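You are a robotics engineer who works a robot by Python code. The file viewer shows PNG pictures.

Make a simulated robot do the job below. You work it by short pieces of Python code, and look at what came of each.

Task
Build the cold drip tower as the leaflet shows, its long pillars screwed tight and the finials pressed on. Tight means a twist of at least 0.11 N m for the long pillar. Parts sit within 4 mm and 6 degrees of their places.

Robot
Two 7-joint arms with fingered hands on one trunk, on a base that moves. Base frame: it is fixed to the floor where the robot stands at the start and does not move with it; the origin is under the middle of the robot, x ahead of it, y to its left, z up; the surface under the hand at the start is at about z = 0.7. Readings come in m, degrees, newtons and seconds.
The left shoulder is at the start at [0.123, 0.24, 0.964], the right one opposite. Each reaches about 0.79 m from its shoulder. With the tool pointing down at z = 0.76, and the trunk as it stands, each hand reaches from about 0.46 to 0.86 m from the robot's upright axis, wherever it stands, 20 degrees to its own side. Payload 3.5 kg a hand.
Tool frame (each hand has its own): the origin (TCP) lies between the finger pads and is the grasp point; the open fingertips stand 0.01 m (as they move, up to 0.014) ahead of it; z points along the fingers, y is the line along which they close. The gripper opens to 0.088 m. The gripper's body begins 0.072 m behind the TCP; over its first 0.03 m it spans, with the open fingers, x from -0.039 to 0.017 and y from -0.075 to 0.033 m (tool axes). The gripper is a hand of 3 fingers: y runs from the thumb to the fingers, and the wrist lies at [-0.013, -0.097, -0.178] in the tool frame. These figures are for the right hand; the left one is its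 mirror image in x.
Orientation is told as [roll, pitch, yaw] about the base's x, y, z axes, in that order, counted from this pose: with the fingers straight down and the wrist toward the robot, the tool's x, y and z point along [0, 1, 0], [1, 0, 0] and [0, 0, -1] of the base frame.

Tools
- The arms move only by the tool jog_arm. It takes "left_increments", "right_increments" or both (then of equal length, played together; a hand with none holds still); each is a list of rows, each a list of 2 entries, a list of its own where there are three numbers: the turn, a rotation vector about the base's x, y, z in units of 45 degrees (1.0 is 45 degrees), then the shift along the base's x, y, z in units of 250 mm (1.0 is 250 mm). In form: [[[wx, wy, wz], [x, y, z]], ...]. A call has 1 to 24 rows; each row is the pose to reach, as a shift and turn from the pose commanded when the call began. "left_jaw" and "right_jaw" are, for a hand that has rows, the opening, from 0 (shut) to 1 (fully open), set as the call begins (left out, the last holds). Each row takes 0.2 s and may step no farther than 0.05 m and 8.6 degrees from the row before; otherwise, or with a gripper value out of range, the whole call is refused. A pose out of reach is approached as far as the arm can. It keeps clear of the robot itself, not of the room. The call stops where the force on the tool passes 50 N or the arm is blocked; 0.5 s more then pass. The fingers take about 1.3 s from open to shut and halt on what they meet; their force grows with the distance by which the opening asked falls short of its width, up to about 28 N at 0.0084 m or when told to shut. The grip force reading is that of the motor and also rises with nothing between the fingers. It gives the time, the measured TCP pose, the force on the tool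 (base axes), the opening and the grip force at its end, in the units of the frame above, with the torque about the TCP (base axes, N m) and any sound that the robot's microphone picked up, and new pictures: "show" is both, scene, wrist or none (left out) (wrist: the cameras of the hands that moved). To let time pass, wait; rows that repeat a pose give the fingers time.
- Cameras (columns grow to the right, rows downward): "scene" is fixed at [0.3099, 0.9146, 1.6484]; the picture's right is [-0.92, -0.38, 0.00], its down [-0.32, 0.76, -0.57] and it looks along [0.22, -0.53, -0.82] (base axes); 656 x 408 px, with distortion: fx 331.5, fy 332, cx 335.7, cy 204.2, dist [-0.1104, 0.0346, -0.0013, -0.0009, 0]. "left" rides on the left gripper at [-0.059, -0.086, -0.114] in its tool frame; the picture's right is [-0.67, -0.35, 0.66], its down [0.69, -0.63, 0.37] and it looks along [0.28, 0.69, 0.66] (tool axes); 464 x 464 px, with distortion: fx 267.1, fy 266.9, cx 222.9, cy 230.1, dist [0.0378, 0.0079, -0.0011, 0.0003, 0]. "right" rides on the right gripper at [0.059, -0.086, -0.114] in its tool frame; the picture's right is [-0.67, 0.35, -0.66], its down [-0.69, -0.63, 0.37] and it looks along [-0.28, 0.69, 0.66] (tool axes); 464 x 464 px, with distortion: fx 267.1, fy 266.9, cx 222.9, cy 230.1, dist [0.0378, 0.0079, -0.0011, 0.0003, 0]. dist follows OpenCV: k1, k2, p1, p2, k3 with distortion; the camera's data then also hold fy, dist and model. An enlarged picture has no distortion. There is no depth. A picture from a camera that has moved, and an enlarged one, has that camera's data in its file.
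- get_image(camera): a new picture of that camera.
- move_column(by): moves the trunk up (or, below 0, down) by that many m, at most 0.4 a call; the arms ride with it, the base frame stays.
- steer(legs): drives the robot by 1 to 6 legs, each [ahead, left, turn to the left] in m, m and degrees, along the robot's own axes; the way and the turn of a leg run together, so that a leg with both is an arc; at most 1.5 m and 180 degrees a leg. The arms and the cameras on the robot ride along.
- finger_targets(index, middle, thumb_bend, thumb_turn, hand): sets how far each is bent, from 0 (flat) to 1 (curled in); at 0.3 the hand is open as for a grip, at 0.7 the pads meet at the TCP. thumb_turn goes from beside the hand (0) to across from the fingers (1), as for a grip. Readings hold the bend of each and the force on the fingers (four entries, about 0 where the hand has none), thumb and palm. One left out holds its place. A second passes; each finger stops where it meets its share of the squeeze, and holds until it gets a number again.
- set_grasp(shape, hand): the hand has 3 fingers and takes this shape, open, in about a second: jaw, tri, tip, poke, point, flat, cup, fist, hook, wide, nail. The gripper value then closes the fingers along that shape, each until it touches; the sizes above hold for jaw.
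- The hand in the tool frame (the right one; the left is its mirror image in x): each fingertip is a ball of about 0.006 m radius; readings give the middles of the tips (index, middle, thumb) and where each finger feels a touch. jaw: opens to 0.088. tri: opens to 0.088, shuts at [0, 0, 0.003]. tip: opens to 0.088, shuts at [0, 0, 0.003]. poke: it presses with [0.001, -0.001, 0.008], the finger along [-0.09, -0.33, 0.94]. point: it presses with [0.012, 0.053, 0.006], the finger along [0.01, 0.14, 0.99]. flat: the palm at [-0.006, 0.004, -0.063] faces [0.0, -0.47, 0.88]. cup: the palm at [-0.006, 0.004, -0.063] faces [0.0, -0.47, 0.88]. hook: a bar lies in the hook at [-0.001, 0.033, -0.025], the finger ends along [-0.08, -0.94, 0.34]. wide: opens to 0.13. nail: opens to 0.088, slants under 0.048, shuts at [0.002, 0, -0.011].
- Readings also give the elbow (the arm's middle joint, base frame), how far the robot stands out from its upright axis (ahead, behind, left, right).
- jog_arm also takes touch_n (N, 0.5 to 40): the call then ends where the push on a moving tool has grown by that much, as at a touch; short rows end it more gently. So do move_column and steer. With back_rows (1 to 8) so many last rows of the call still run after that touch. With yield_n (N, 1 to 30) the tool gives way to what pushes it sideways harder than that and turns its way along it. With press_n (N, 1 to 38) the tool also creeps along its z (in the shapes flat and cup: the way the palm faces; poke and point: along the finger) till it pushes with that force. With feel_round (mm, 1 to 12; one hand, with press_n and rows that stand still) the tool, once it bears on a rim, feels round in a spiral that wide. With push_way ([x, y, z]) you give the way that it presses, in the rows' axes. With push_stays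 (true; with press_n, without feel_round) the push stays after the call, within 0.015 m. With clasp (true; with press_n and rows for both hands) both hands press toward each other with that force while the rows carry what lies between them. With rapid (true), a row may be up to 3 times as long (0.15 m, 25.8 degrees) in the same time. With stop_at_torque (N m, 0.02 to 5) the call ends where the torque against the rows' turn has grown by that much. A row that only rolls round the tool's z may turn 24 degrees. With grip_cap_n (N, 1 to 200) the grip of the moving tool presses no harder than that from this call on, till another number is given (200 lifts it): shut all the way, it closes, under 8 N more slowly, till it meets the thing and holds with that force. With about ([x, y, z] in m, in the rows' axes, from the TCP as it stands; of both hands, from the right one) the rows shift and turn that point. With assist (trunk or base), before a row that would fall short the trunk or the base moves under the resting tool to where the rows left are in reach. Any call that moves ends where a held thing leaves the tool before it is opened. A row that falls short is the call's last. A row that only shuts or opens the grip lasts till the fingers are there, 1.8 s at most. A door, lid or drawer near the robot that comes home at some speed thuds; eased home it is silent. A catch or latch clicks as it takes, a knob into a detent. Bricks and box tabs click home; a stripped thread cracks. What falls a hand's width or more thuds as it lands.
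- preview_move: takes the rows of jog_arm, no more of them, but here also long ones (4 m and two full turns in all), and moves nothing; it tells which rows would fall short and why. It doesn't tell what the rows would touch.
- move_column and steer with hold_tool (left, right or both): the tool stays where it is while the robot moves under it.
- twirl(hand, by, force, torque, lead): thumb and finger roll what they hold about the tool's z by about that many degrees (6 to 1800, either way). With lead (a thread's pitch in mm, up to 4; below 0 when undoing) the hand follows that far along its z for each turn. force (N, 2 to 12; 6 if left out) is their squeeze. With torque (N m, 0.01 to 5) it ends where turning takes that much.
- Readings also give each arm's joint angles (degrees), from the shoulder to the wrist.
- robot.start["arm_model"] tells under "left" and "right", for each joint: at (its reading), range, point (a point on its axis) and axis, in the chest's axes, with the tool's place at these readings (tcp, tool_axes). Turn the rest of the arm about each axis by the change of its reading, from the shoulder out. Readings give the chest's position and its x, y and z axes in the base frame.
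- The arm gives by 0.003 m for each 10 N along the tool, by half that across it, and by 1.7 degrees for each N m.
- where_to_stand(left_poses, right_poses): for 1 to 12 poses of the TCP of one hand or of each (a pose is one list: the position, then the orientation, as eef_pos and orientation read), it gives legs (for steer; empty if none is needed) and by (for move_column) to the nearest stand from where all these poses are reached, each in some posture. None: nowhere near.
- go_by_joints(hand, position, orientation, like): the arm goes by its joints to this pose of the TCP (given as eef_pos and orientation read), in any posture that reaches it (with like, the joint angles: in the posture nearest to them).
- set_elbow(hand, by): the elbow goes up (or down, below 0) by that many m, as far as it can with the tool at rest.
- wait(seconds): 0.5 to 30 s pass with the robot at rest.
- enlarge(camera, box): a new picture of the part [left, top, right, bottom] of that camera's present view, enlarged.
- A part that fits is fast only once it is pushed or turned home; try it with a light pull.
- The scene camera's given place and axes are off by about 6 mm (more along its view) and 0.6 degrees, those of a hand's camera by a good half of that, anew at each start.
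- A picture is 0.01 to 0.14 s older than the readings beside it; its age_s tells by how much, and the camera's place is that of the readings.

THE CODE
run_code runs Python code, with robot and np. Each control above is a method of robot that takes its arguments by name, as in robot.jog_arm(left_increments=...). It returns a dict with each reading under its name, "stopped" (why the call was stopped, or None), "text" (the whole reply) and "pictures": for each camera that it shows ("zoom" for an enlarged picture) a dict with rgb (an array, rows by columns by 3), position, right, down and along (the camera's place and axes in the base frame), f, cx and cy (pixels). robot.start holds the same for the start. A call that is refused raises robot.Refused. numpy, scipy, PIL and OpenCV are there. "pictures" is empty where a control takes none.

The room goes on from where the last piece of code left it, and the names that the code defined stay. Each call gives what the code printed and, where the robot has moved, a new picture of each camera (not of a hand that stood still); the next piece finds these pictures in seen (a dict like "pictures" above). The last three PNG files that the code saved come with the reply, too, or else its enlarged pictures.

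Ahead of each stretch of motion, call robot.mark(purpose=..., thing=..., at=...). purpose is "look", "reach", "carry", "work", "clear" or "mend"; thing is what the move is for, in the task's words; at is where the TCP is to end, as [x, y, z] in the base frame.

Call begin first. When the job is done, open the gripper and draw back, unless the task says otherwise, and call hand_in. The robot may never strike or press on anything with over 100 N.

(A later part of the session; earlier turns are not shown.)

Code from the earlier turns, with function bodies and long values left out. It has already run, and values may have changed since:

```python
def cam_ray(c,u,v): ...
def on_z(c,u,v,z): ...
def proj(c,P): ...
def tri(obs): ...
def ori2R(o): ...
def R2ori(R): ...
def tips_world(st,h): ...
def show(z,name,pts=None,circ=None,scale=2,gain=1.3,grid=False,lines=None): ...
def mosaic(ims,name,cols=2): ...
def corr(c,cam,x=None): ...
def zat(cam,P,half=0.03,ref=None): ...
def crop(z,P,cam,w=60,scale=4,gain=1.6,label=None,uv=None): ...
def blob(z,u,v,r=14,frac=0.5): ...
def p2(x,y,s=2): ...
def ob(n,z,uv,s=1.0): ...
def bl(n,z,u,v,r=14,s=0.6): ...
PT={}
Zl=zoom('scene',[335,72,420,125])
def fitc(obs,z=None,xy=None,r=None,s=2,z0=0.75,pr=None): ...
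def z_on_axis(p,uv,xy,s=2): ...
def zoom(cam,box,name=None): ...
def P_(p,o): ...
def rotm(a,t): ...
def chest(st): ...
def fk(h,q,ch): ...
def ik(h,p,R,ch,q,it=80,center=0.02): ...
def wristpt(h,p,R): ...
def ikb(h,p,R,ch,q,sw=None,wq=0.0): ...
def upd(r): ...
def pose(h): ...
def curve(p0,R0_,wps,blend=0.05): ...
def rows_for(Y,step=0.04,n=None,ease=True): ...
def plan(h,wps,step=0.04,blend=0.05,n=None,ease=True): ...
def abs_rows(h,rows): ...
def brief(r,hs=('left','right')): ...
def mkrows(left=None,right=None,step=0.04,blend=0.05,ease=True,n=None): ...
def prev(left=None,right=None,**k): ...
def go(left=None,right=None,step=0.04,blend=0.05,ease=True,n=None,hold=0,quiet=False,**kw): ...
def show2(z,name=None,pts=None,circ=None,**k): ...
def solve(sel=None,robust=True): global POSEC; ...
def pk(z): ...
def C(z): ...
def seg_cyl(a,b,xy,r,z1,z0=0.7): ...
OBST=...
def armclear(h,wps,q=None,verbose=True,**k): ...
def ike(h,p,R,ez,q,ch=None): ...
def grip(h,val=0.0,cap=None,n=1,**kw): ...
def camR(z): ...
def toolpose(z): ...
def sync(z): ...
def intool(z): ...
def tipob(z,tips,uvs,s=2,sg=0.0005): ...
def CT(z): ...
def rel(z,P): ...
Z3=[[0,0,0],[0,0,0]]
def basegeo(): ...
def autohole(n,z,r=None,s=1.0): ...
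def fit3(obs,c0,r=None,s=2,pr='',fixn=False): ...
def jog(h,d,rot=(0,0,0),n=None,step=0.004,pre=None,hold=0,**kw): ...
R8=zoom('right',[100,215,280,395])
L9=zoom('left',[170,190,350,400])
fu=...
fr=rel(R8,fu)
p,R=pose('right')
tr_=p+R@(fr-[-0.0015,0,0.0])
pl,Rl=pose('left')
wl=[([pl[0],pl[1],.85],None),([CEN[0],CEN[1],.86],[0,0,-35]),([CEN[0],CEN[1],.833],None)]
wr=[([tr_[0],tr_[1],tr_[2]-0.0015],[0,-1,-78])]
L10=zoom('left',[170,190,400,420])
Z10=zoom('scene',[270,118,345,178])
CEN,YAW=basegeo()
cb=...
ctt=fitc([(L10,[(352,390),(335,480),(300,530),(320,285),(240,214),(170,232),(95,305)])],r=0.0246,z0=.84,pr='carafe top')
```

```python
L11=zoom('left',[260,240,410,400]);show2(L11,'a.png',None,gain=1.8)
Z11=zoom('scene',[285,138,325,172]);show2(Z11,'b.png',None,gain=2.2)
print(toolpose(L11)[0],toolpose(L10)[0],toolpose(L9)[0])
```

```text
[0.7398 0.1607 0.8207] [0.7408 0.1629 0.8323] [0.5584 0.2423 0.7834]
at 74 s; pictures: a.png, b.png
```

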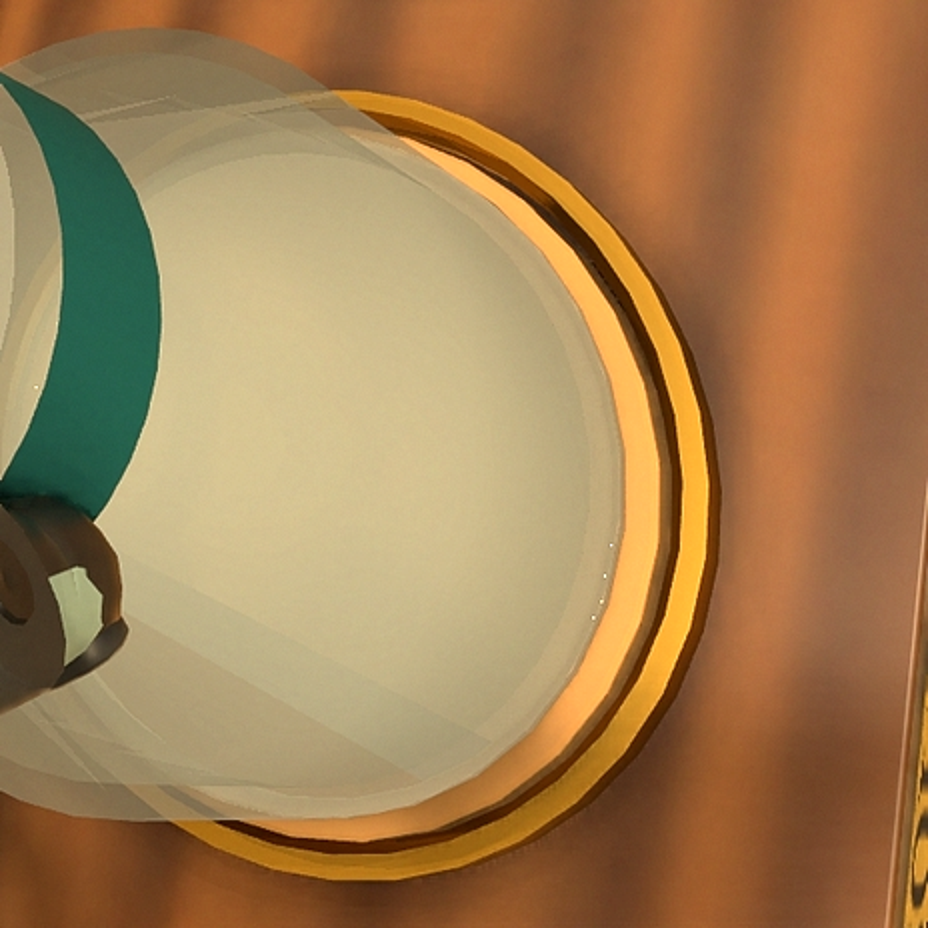

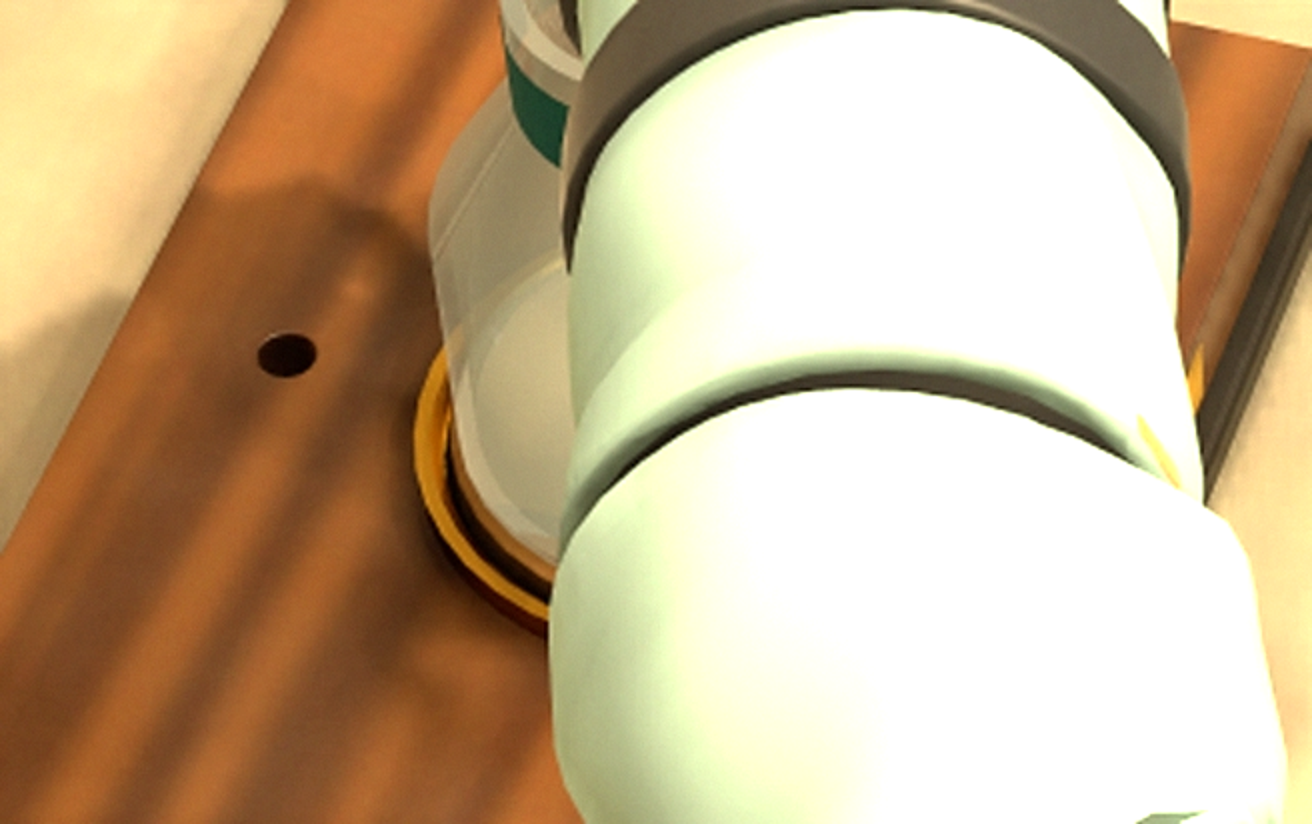

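```python
pts=[(626,490),(610,380),(565,280),(500,210),(605,620),(550,715),(470,780),(380,812),(310,819)]
for zz in (0.736,0.739): fitc([(L11,pts)],z=zz,pr='foot')
fitc([(L11,[(660,490),(648,390),(605,295),(540,220),(460,163),(640,630),(585,728),(500,795),(420,828),(350,841)])],z=0.736,pr='coaster')
fitc([(L11,[(710,490),(690,365),(640,268),(560,182),(460,115),(360,92),(690,630),(625,745),(540,822),(450,866),(360,879)])],z=0.7345,pr='ring top outer')
fitc([(L9,[(905,590),(890,480),(840,400),(890,680),(840,765),(770,815),(690,835)])],z=0.70,pr='foot before')
r=upd(robot.wait(seconds=0.5));print(r['left_wrist_force'])
```

```text
foot [0.7414 0.1636 0.736  0.0407] rms mm 0.13
foot [0.7398 0.1635 0.739  0.0401] rms mm 0.12
coaster [0.739  0.1633 0.736  0.0418] rms mm 0.19
ring top outer [0.7402 0.1625 0.7345 0.0469] rms mm 0.24
foot before [0.5613 0.2436 0.7    0.0412] rms mm 0.16
[0.1, 0.0, -1.6]
at 75 s; pictures: scene
```

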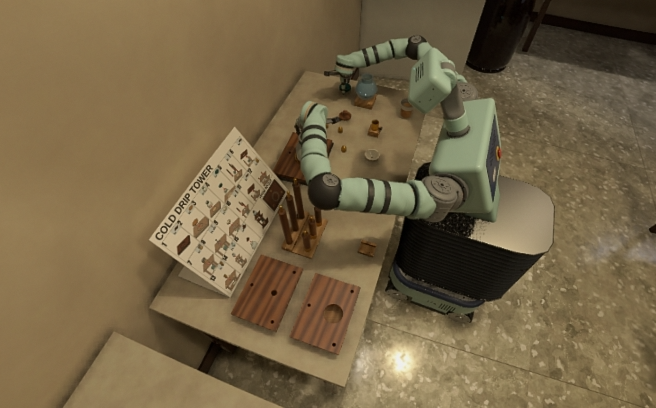

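```python
r=jog('left',[-0.0006,-0.0004,-0.0016],n=1,hold=2)
robot.mark(purpose='clear',thing='carafe',at=[0.74,0.163,0.9])
r=upd(robot.jog_arm(left_increments=[Z3],left_jaw=0.75,right_increments=[Z3],right_jaw=0.0,grip_cap_n=7));brief(r)
print(r['right_fingertips'])
L12=zoom('left',[170,220,410,420]);show2(L12,'a.png',None,gain=1.8)
```

```text
t 75.3 stopped: None
  left [0.7398, 0.161, 0.8216] [0.3, -0.2, -35.0] F [1.1, -0.7, 3.7] M [0.03, 0.0, 0.0] open 0.0396 gf 14.5
     q [124.8, 61.7, -83.6, 99.9, 101.4, -65.4, 54.5] elb [0.5134, 0.4734, 1.0048] ff [8.7, 5.8, 0.1, 0.0, 13.7, 0.0]
  > left joints allow a turn about the tool's z of: [90.0, -120.0]
t 77.7 stopped: None
  left [0.7397, 0.1611, 0.8222] [0.2, -0.2, -35.0] F [0.1, -0.4, -0.9] M [-0.01, 0.0, 0.01] open 0.0676 gf 0.1
     q [124.9, 61.8, -83.5, 100.0, 101.5, -65.5, 54.6] elb [0.5134, 0.4734, 1.0048] ff [0.1, 0.0, 0.1, 0.0, 0.0, 0.0]
  right [0.7737, -0.3086, 0.7165] [0.1, -0.6, -77.7] F [0.2, 0.1, -0.7] M [-0.01, 0.0, -0.01] open 0.0473 gf 7.1
     q [112.9, 73.3, -94.2, 81.5, -147.3, 107.7, -100.5] elb [0.4817, -0.3314, 0.9649] ff [3.3, 1.8, 0.0, 0.0, 5.1, 0.1]
  > left joints allow a turn about the tool's z of: [90.0, -120.0]
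  > right joints allow a turn about the tool's z of: [60.0, -80.0]
[[0.0055, 0.0289, 0.0046], [-0.009, 0.0285, 0.0028], [0.0002, -0.032, 0.0019]]
at 78 s; pictures: scene, right, left, a.png
```

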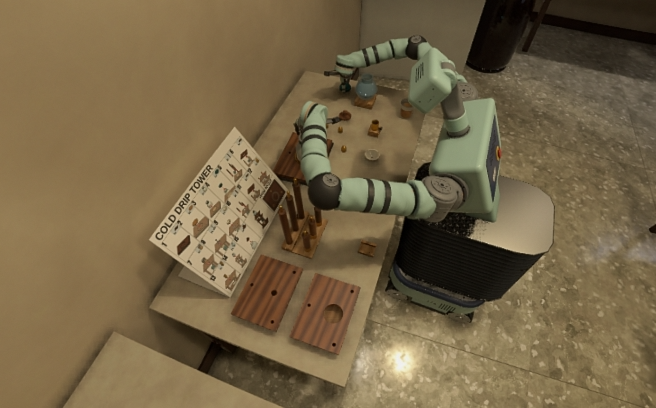

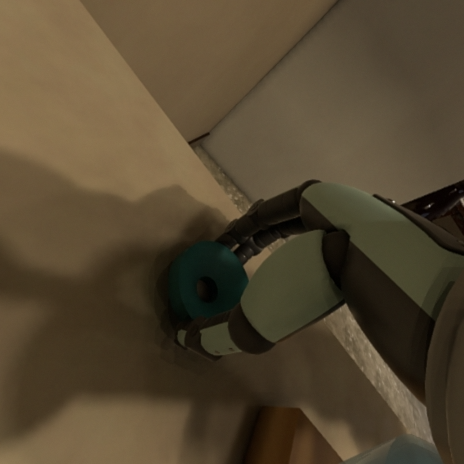

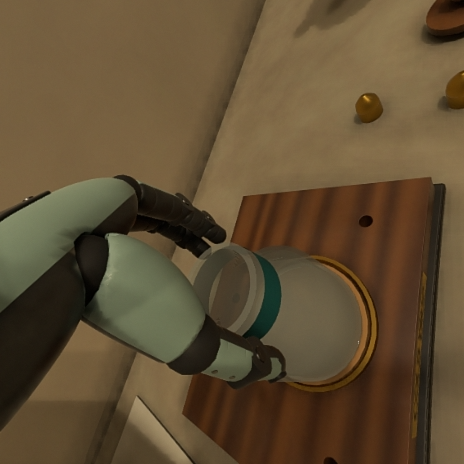

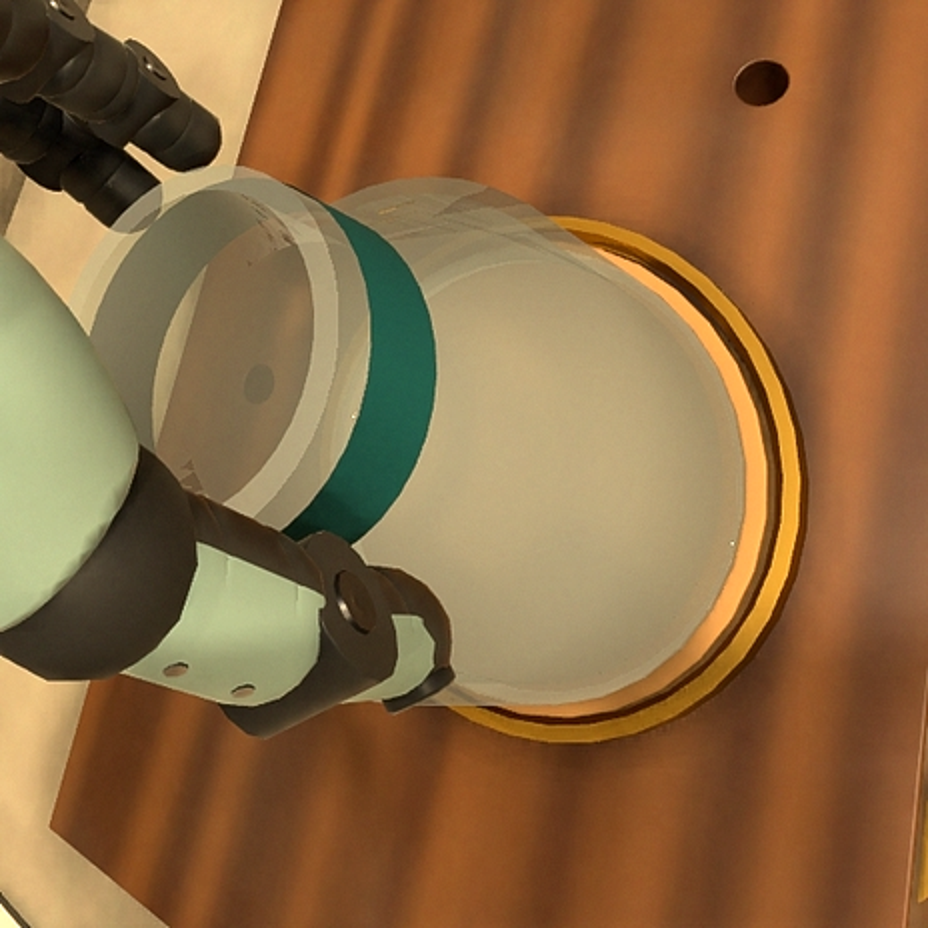

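```python
fitc([(L12,[(746,480),(730,390),(690,320),(735,570),(690,640),(620,690),(550,705)])],z=0.736,pr='foot')
cn=fitc([(L12,[(338,330),(322,420),(275,490),(305,225),(230,166),(160,185),(85,275)])],z=0.829,pr='neck')
robot.mark(purpose='carry',thing='funnel',at=[float(CEN[0]),float(CEN[1]),0.84])
r=upd(robot.move_column(by=0.09));brief(r);print(r['chest position'],r['chest axes'],r['trunk travel left (down, up)'])
```

```text
foot [0.7418 0.1636 0.736  0.0414] rms mm 0.19
neck [0.7423 0.164  0.829  0.0249] rms mm 0.53
t 79.3 stopped: None
  left [0.74, 0.1606, 0.9064] [0.2, 0.0, -35.3] F [-0.6, 0.8, 0.4] M [-0.02, -0.03, -0.01] open 0.0676 gf 0.1
     q [101.2, 50.8, -67.8, 86.6, 97.7, -71.9, 46.1] elb [0.4846, 0.4536, 1.0613] ff [0.0, 0.1, 0.0, 0.0, 0.0, 0.0]
  right [0.7753, -0.3095, 0.8044] [0.0, -0.6, -77.9] F [0.2, 0.3, -0.3] M [0.0, -0.03, -0.04] open 0.0473 gf 7.0
     q [105.7, 58.2, -105.6, 61.6, -133.0, 93.7, -99.1] elb [0.4735, -0.2819, 1.0746] ff [3.6, 2.9, 0.0, 0.1, 6.7, 0.1]
[0.1532, 0.0993, 1.0323] [[0.9552, 0.0018, -0.2958], [-0.0017, 1.0, 0.0007], [0.2958, -0.0001, 0.9552]] [-0.121, 0.333]
at 79 s; pictures: scene, right, left
```

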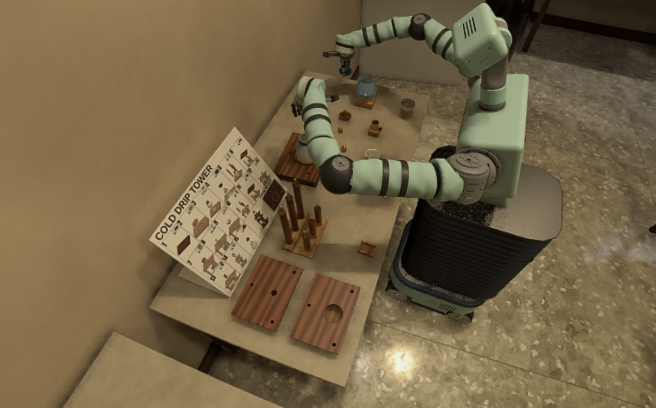

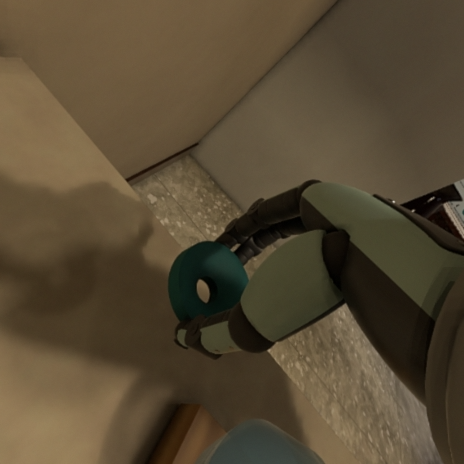

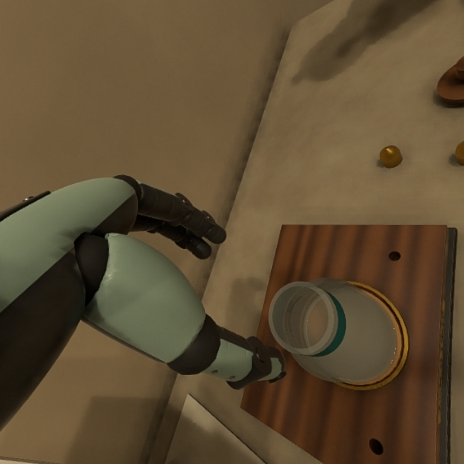

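```python
L13=zoom('left',[235,215,464,464]);show2(L13,'a.png',np.array([PT[n] for n in['h_r','h_l','c_fr','c_nr','c_fl']]),gain=1.8)
for k in ['carafe','sieve']: pass
OBST['carafe']=((.741,.163),.04,.84)
wl=[([.72,.22,.97],None),([.648,.408,.975],[0,0,-20]),([.648,.408,.945],None)]
wr=[([.79,-.25,.87],None),([.76,.02,.88],[0,-.6,-10]),([.741,.1635,.88],[0,-.6,8]),([.741,.1635,.857],None)]
prev(left=wl,right=wr);armclear('left',wl+[([.648,.408,.888],None)]);armclear('right',wr)
```

```text
every row is in reach
left fingertips at the last pose, as now bent (base frame): [[0.682, 0.39, 0.944], [0.687, 0.403, 0.944], [0.61, 0.423, 0.945]]
right fingertips at the last pose, as now bent (base frame): [[0.766, 0.173, 0.856], [0.768, 0.159, 0.856], [0.707, 0.159, 0.856]]
left end q [ 84.  95. -66. 113. 100. -58.  40.] elbow [0.322 0.609 1.092] err 0.0 close: {('hand', 'lp1'): np.float64(0.019), ('hand', 'lp2'): np.float64(0.024)}
right end q [ 116.   26.  -93.   72. -131.   72. -127.] elbow [ 0.511 -0.11   1.09 ] err 0.0 close: {}
at 79 s; pictures: scene, a.png
```

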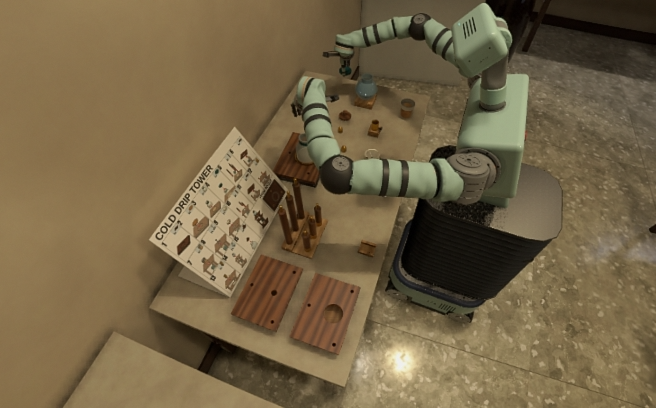

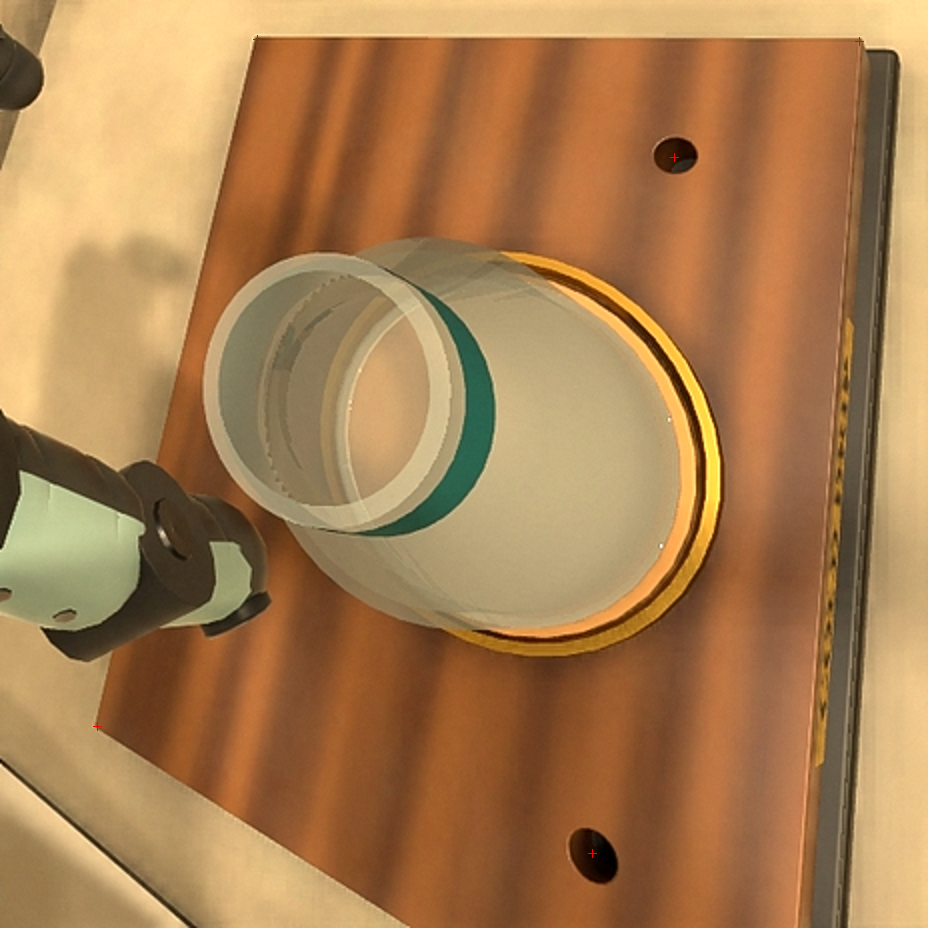

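```python
ob('h_r',L13,p2(676,155),1);ob('h_l',L13,p2(593,855),1);ob('c_fr',L13,p2(256,37),1);ob('c_nr',L13,p2(861,39),1);ob('c_fl',L13,p2(96,727),1.2)
solve(['h_b','h_r','h_l','lp1']);CEN,YAW=basegeo()
cn=fitc([(L13,[(203,390),(240,292),(322,252),(410,292),(451,400),(420,490),(335,532),(240,480)])],r=0.0246,z0=.829,pr='neck')
r=upd(robot.set_grasp(shape='tip',hand='left'));print(r['left_fingertips'],r['left_bend'],r['left_opening'])
wl=[([.72,.22,.97],None),([.648,.408,.975],[0,0,-12]),([.648,.408,.945],None)]
r=go(left=wl,right=wr,step=0.035,left_jaw=0.45)
print(r['left_fingertips'])
R9=zoom('right',[100,215,280,395]);show2(R9,'a.png',None,circ=[(cn[:3],cn[3])],gain=2.2)
Z9=zoom('scene',[280,112,335,160]);show2(Z9,'b.png',None,circ=[(cn[:3],cn[3])],gain=1.8)
L14=zoom('left',[170,210,370,410]);show2(L14,'c.png',np.array([PT[n] for n in['lp1','lp1s','lp2','lp2s','sp1']]),gain=1.8)
```

```text
scene [ 1.56 -5.48 -5.84] [-0.104 -0.191  0.445] sd [2.2 1.7 2.2]
left [-0.67 -2.21  9.97] [0.081 0.408 0.016] sd [0.4 0.4 0.7]
right [-0.57 -0.48 -1.41] [0.519 0.138 0.204] sd [0.5 0.5 0.8]
chi2 82.1 obs 164
  pose right [0.647  0.2127 0.8695] [-0.5 -0.2 -0.2] [ 0.03 -0.04  0.07]
  pose left [0.4603 0.2699 0.9493] [ 0.3  0.  -0. ] [0.   0.08 0.05]
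  pose left [0.6357 0.1637 0.9455] [-0.2 -0.   0.2] [-0.01 -0.03 -0.03]
  pose left [0.6358 0.1623 1.0214] [0.2 0.4 0.6] [-0.03  0.01  0.02]
h_b [0.8119 0.1708 0.7303] [0.8 0.5 0.8]
h_r [0.7189 0.0821 0.7303] [0.7 0.5 0.8]
h_l [0.7019 0.2374 0.7303] [0.6 0.5 0.8]
lp1 [0.6474 0.4086 0.9222] [0.9 0.6 0.9]
neck [0.7392 0.1642 0.8324 0.0246] rms mm 0.38
[[0.0008, 0.0467, 0.0029], [0.007, -0.0032, -0.0381], [0.0003, -0.0495, 0.0011]] [0.32, 0.92, 0.33, 0.97] 0.08
t 85.4 stopped: None
  left [0.6478, 0.4079, 0.9459] [0.0, 0.1, -12.1] F [0.1, 0.0, 0.7] M [0.0, 0.0, -0.01] open 0.0398 gf 0.0
     q [91.7, 95.6, -62.9, 113.9, 104.8, -71.1, 54.0] elb [0.3195, 0.6087, 1.1103] ff [0.0, 0.0, 0.1, 0.1, 0.0, 0.1]
  right [0.7431, 0.1642, 0.8584] [0.1, -0.6, 7.8] F [-0.1, 0.0, -0.4] M [0.0, -0.01, 0.02] open 0.0472 gf 7.0
     q [116.7, 26.6, -93.0, 72.1, -130.1, 71.6, -126.8] elb [0.5058, -0.1108, 1.0974] ff [3.5, 2.9, 0.1, 0.0, 6.5, 0.0]
  > left joints allow a turn about the tool's z of: [80.0, -110.0]
  > right joints allow a turn about the tool's z of: [50.0, -30.0]
[[0.0001, 0.0263, 0.0032], [0.0076, -0.0023, -0.0392], [0.0001, -0.0268, 0.0026]]
at 85 s; pictures: scene, right, left, a.png, b.png, c.png
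```

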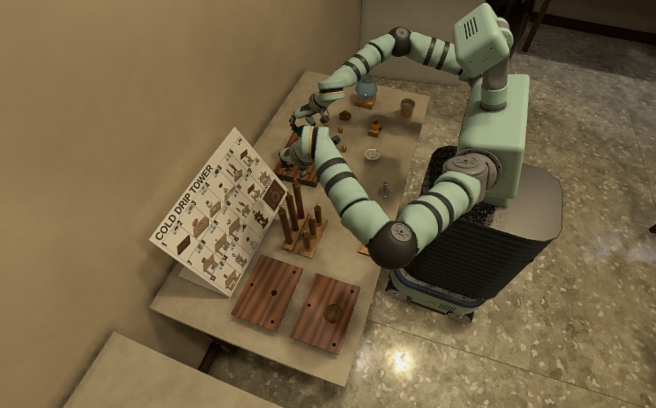

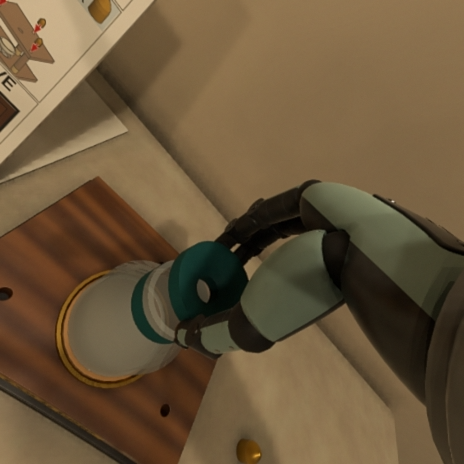

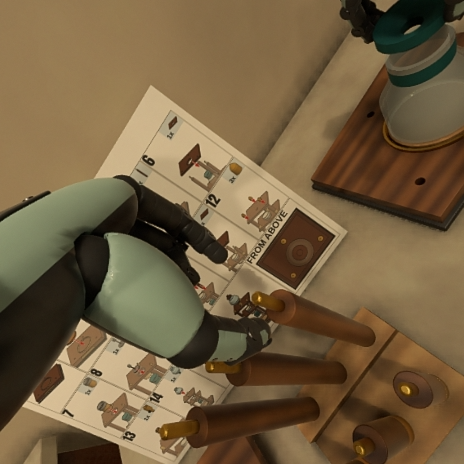

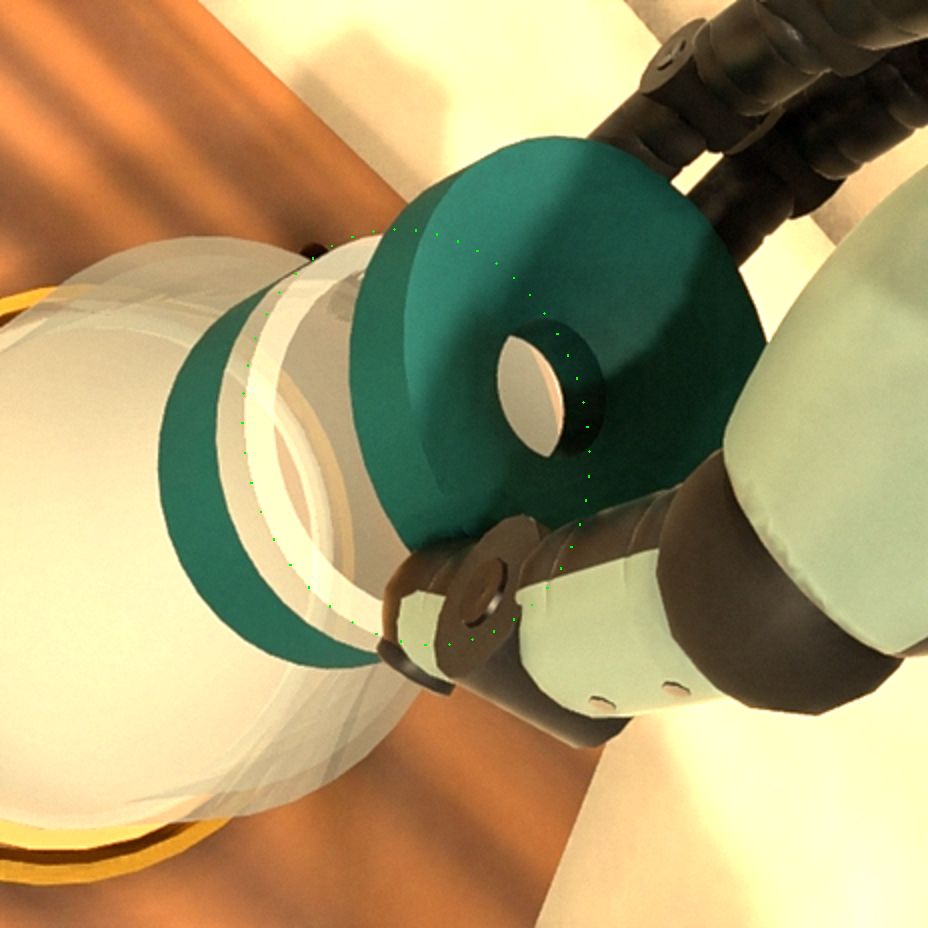

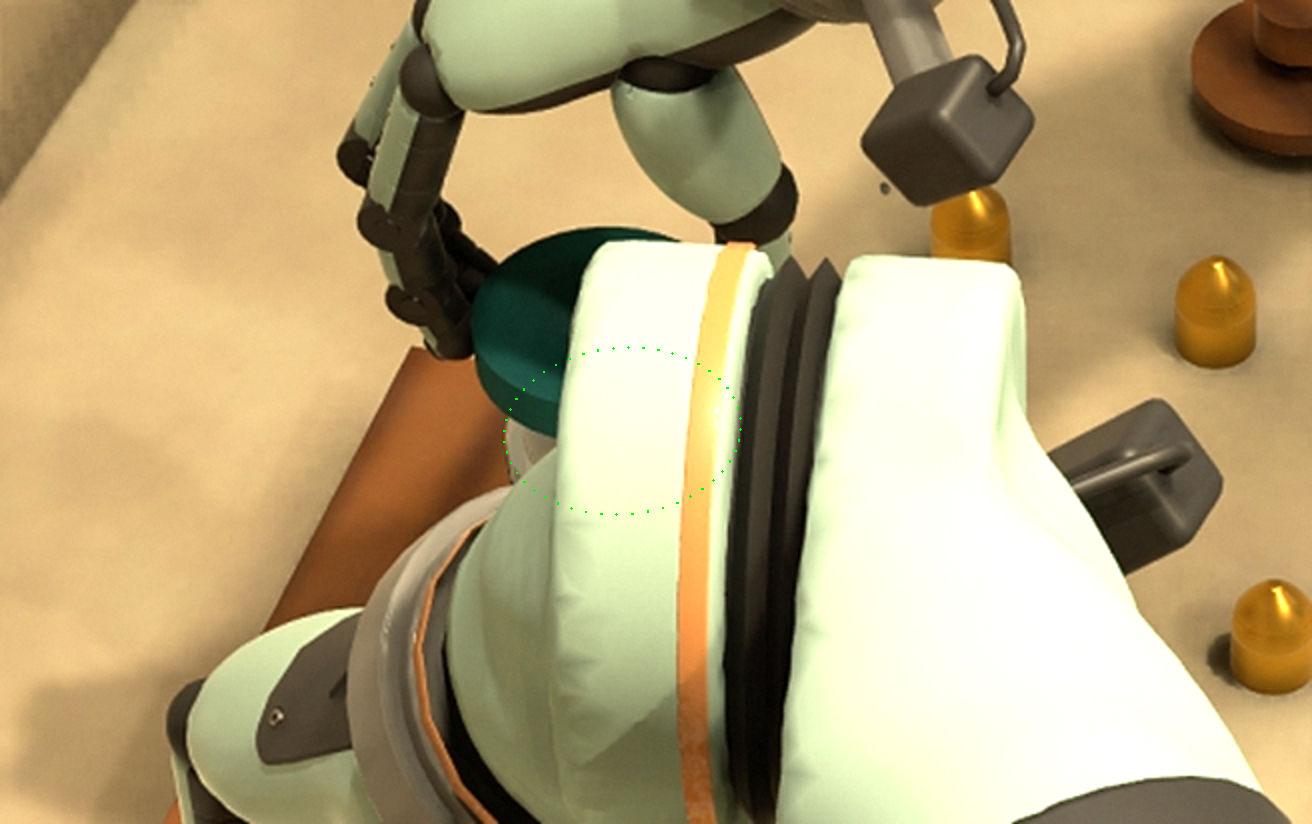

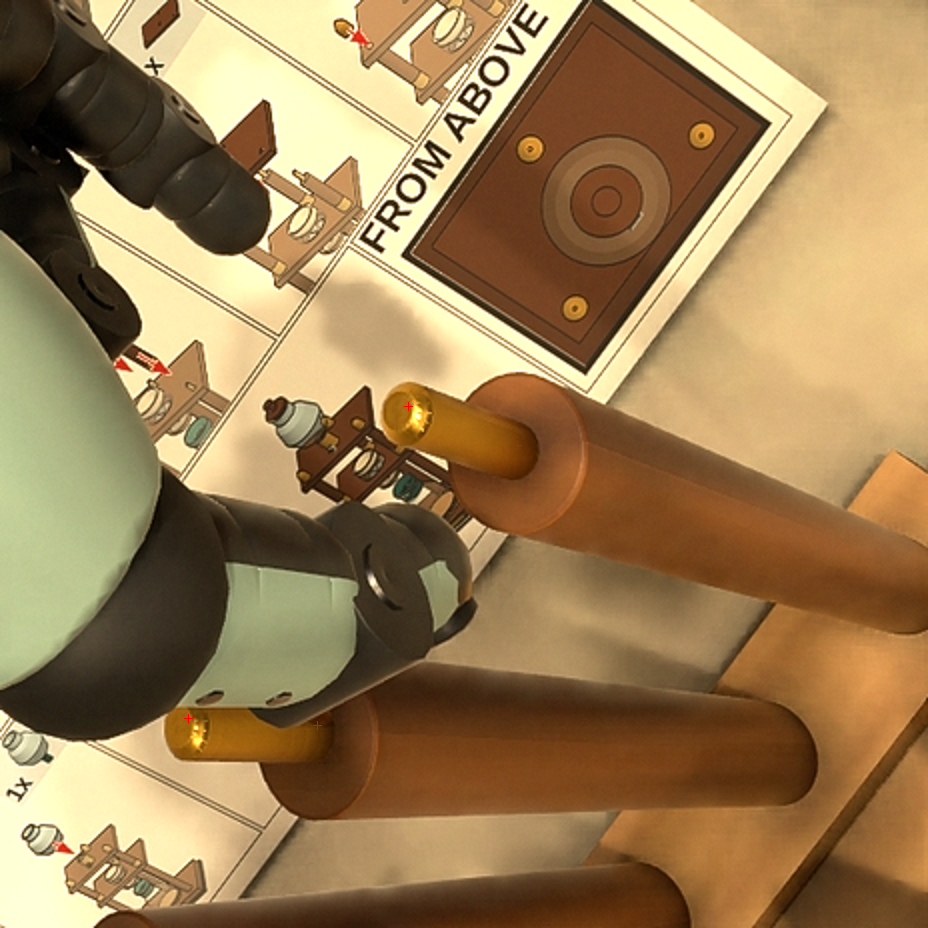

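```python
L15=zoom('left',[130,190,260,320]);Z15=zoom('scene',[270,140,320,190]);L16=zoom('left',[340,0,464,124])
p,R=toolpose(L15)
g=np.array([p+R@[0.008,y,z_] for y in (-0.01,0.0,0.01,0.02) for z_ in (-0.01,-0.02,-0.03)])
mosaic([show2(L15,None,g,gain=3),show2(L16,None,None,gain=2)],'a.png');show2(Z15,'b.png',g,gain=2.5)
print(proj(C(L15),g)*2,proj(C(Z15),g)*2)
```

```text
[[610.8216 851.9337]
 [507.702  825.6245]
 [392.8878 796.3315]
 [564.2373 736.096 ]
 [464.2145 705.2942]
 [353.4815 671.1941]
 [522.1255 631.3798]
 [425.1037 597.0743]
 [318.2422 559.2896]
 [483.8717 536.2569]
 [389.7405 499.2242]
 [286.5422 458.6244]] [[651.4471 566.5249]
 [644.8651 527.8232]
 [638.162  488.4089]
 [604.9505 540.9018]
 [597.9698 502.1075]
 [590.861  462.6015]
 [558.7869 515.4622]
 [551.4133 476.5777]
 [543.9048 436.9824]
 [512.9526 490.2041]
 [505.1919 451.2316]
 [497.2899 411.5493]]
at 85 s; pictures: a.png, b.png
```

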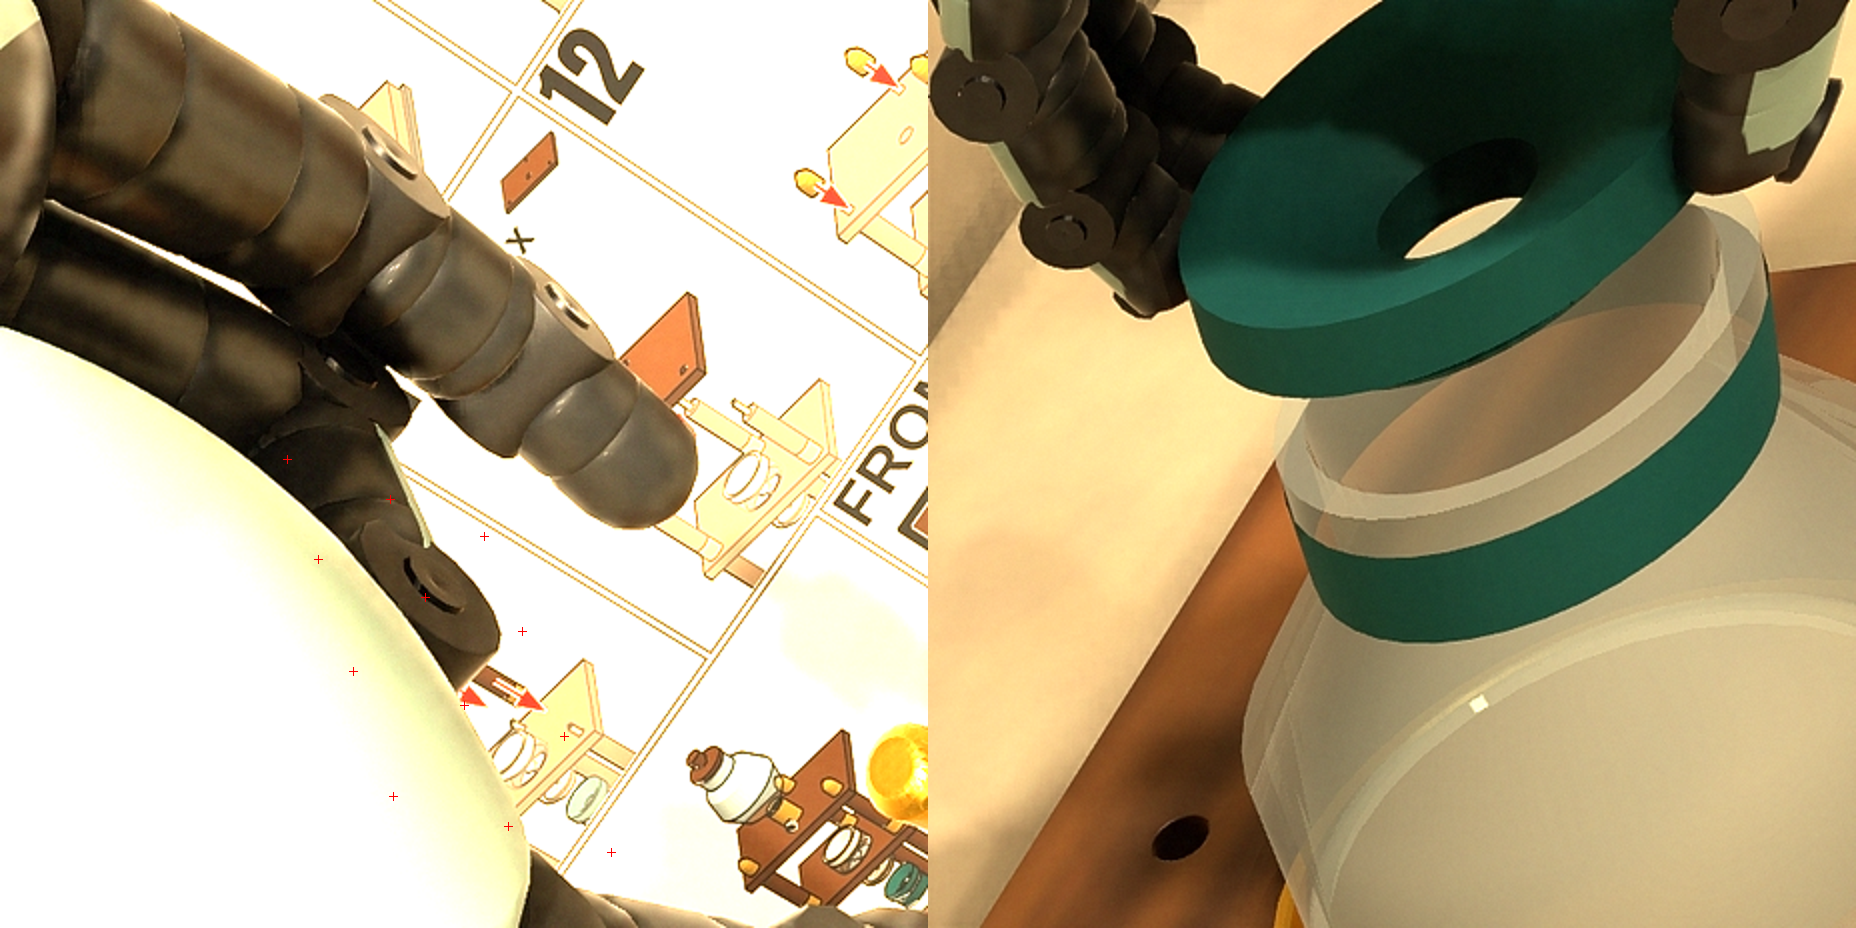

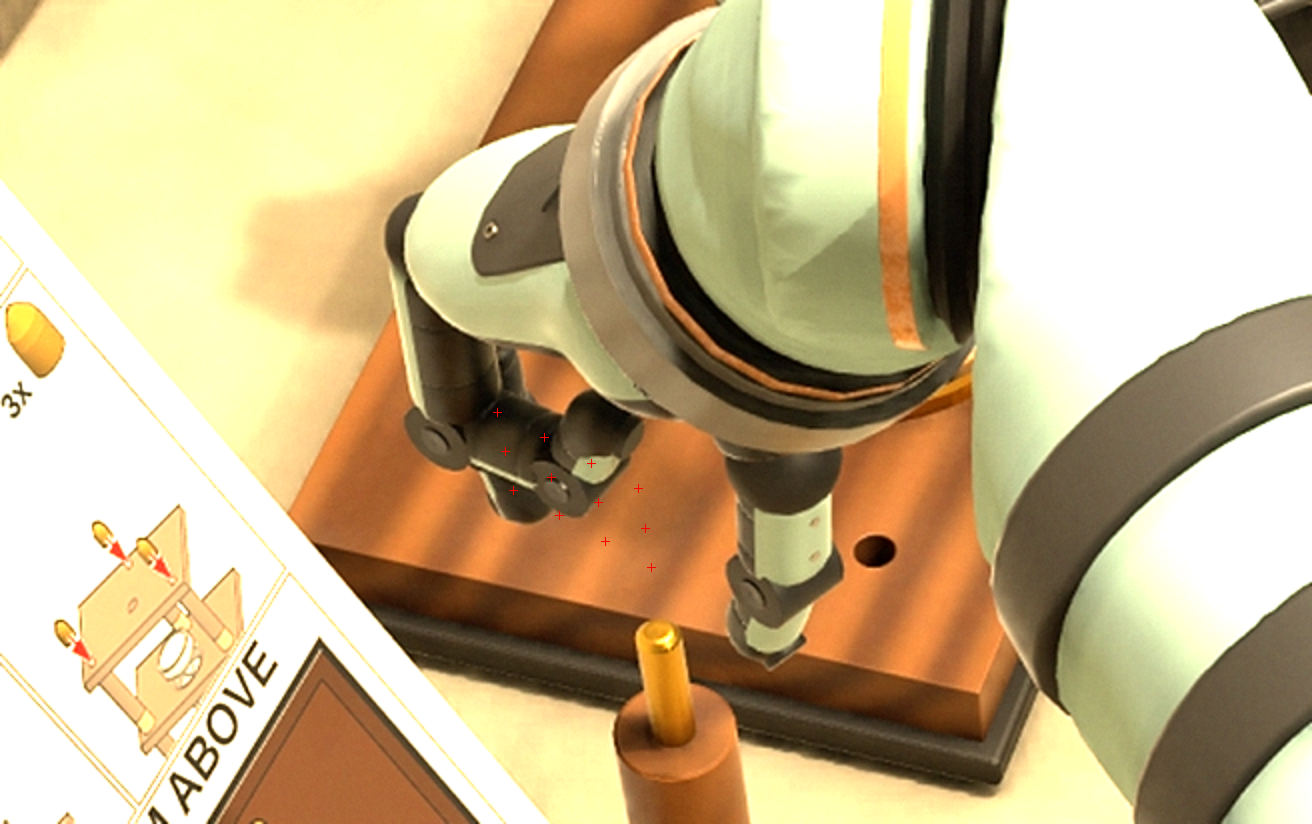

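```python
ob('h_b',L16,p2(1181-928,838),2);ob('lp1',L14,p2(404,413),2);ob('lp1s',L14,p2(517,453),2);ob('lp2',L14,p2(183,734),2)
R9b=zoom('right',[0,255,80,335]);R9c=zoom('right',[125,370,205,450]);L17=zoom('left',[380,140,460,220])
autohole('h_r',R9c,s=2);autohole('h_l',L17,s=2)
solve(['h_b','h_r','h_l','lp1','lp2','lp1s']);CEN,YAW=basegeo()
ff=fit3([(R9,[(557,136),(480,160),(430,222),(405,330),(420,440),(650,170),(720,240),(765,340)]),(L16,[(1180-928,260),(1210-928,315),(1280-928,329),(1400-928,305),(1540-928,240),(1640-928,170),(1215-928,160),(1300-928,65)])],[.742,.164,.858],pr='funnel')
nn=fit3([(R9,[(245,430),(252,350),(290,280),(350,242),(258,505),(300,575),(370,630)]),(L16,[(1276-928,440),(1310-928,502),(1400-928,519),(1520-928,490),(1640-928,420),(1735-928,330),(1760-928,250)])],[.742,.164,.83],pr='neck',fixn=True)
print(rel(R9,ff))
```

```text
h_r [235.3267 233.0068] [ 232.   235.9 3209. ]
h_l [237.0269 236.8965] [ 236.8  241.1 1895. ]
scene [ 1.94 -5.42 -5.91] [-0.105 -0.206  0.433] sd [2.1 1.7 2.1]
left [-0.68 -2.22 10.  ] [0.081 0.412 0.011] sd [0.4 0.4 0.7]
right [-0.59 -0.44 -1.39] [0.536 0.143 0.193] sd [0.5 0.5 0.8]
chi2 85.3 obs 170
  pose left [0.6357 0.1637 0.9455] [-0.2  0.   0.1] [-0.02 -0.03 -0.02]
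  pose left [0.6358 0.1623 1.0214] [0.2 0.4 0.5] [-0.04  0.01  0.02]
  pose left [0.5516 0.3688 1.0592] [ 0.3 -0.5  0.5] [ 0.06  0.01 -0.01]
  pose right [0.649  0.2098 0.9711] [ 0.2 -0.1  0.1] [ 0.03  0.03 -0.01]
h_b [0.8119 0.1709 0.7303] [0.8 0.5 0.7]
h_r [0.7188 0.0822 0.7303] [0.7 0.5 0.7]
h_l [0.7018 0.2375 0.7303] [0.6 0.4 0.7]
lp1 [0.6472 0.4087 0.9225] [0.8 0.5 0.8]
lp2 [0.6444 0.4588 0.9225] [0.8 0.6 0.8]
lp1s [0.6472 0.4087 0.8955] [0.8 0.5 0.9]
funnel [0.7439 0.1597 0.8585] tilt [-0.5 -2.5] r 0.0276 rms 0.21
neck [0.7397 0.1638 0.8312] tilt [-0. -0.] r 0.0244 rms 0.30
[-0.0036 -0.0003 -0.0003]
at 85 s; pictures: 192_zoom.png, 193_zoom.png, 194_zoom.png
```

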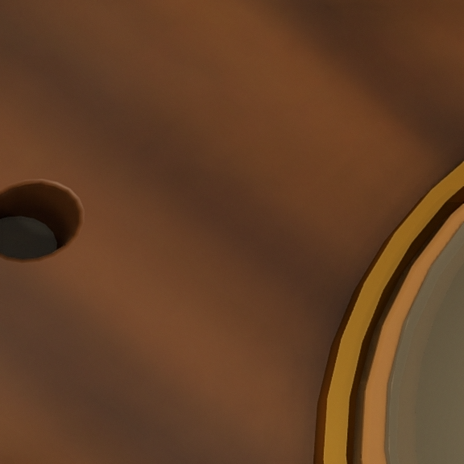

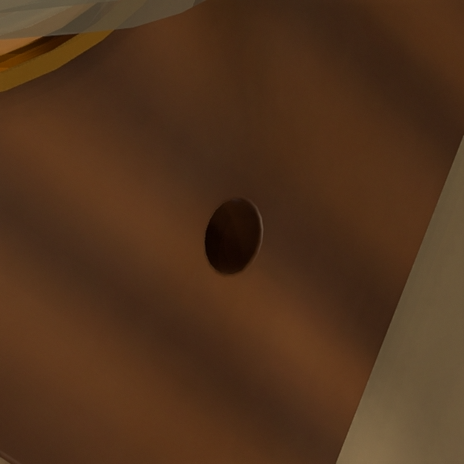

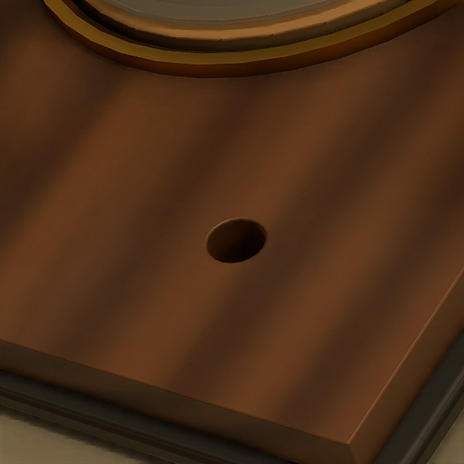

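```python
fo=[(R9,[(557,136),(480,160),(430,222),(405,330),(420,440),(650,170),(720,240),(765,340)]),(L16,[(1180-928,260),(1210-928,315),(1280-928,329),(1400-928,305),(1540-928,240),(1640-928,170),(1215-928,160),(1300-928,65)])]
ff=fit3(fo,[.742,.164,.858],r=0.0268,pr='funnel');print(rel(R9,ff))
f1=fit3(fo[:1],[.742,.164,.858],r=0.0268,pr='funnel R only');print(rel(R9,f1))
f1=fit3(fo[1:],[.742,.164,.858],r=0.0268,pr='funnel L only')
n1=fit3([(R9,[(245,430),(252,350),(290,280),(350,242),(258,505),(300,575),(370,630)])],[.742,.164,.83],r=0.0246,pr='neck R',fixn=True)
n2=fit3([(L16,[(1276-928,440),(1310-928,502),(1400-928,519),(1520-928,490),(1640-928,420),(1735-928,330),(1760-928,250)])],[.742,.164,.83],r=0.0246,pr='neck L',fixn=True)
print(rel(R9,nn),toolpose(R9)[0],C(R9)['position']-R9['position'])
```

```text
funnel [0.7439 0.1605 0.8587] tilt [-1.7 -2.1] r 0.0268 rms 0.24
[-0.0027 -0.0002 -0.0006]
funnel R only [0.7416 0.1613 0.8617] tilt [ 0.4 -1.8] r 0.0268 rms 0.08
[-0.0016 -0.0023 -0.0035]
funnel L only [0.7285 0.175  0.8742] tilt [ 1.5 -2.3] r 0.0268 rms 0.06
neck R [0.7407 0.1636 0.8302] tilt [0. 0.] r 0.0246 rms 0.11
neck L [0.74   0.1629 0.8305] tilt [-0. -0.] r 0.0246 rms 0.24
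[ 0.0011 -0.0043  0.0269] [0.7434 0.1633 0.858 ] [-0.0008  0.0009  0.0008]
at 85 s; pictures: none, as the robot has not moved
```

```python
r=jog('right',[-0.0028,0.0026,-0.022],[-1.5,0,0],pre=0.33,step=0.0035,touch_n=2.2)
L18=zoom('left',[340,0,464,124]);R10=zoom('right',[100,215,280,395])
mosaic([show2(L18,None,None,gain=2),show2(R10,None,None,gain=2)],'a.png');print(toolpose(R10)[0])
```

```text
t 87.5 stopped: stopped in row 7 (right hand): the force on the tool changed by as much as was asked; the commanded pose now lies on the row's line, as far along as the tool got
  right [0.7395, 0.1657, 0.8398] [-1.6, -0.4, 7.8] F [0.0, -0.1, 0.1] M [0.01, -0.01, -0.07] open 0.0472 gf 7.1
     q [115.9, 24.8, -94.6, 71.4, -131.2, 71.7, -125.8] elb [0.5071, -0.1005, 1.0873] ff [3.8, 3.0, 0.1, 0.1, 6.8, 0.0]
  > right joints allow a turn about the tool's z of: [50.0, -30.0]
  > stopped in row 7 (right hand): the force on the tool changed by as much as was asked; the commanded pose now lies on the row's line, as far along as the tool got
[0.7395 0.165  0.8409]
at 88 s; pictures: scene, right, a.png
```

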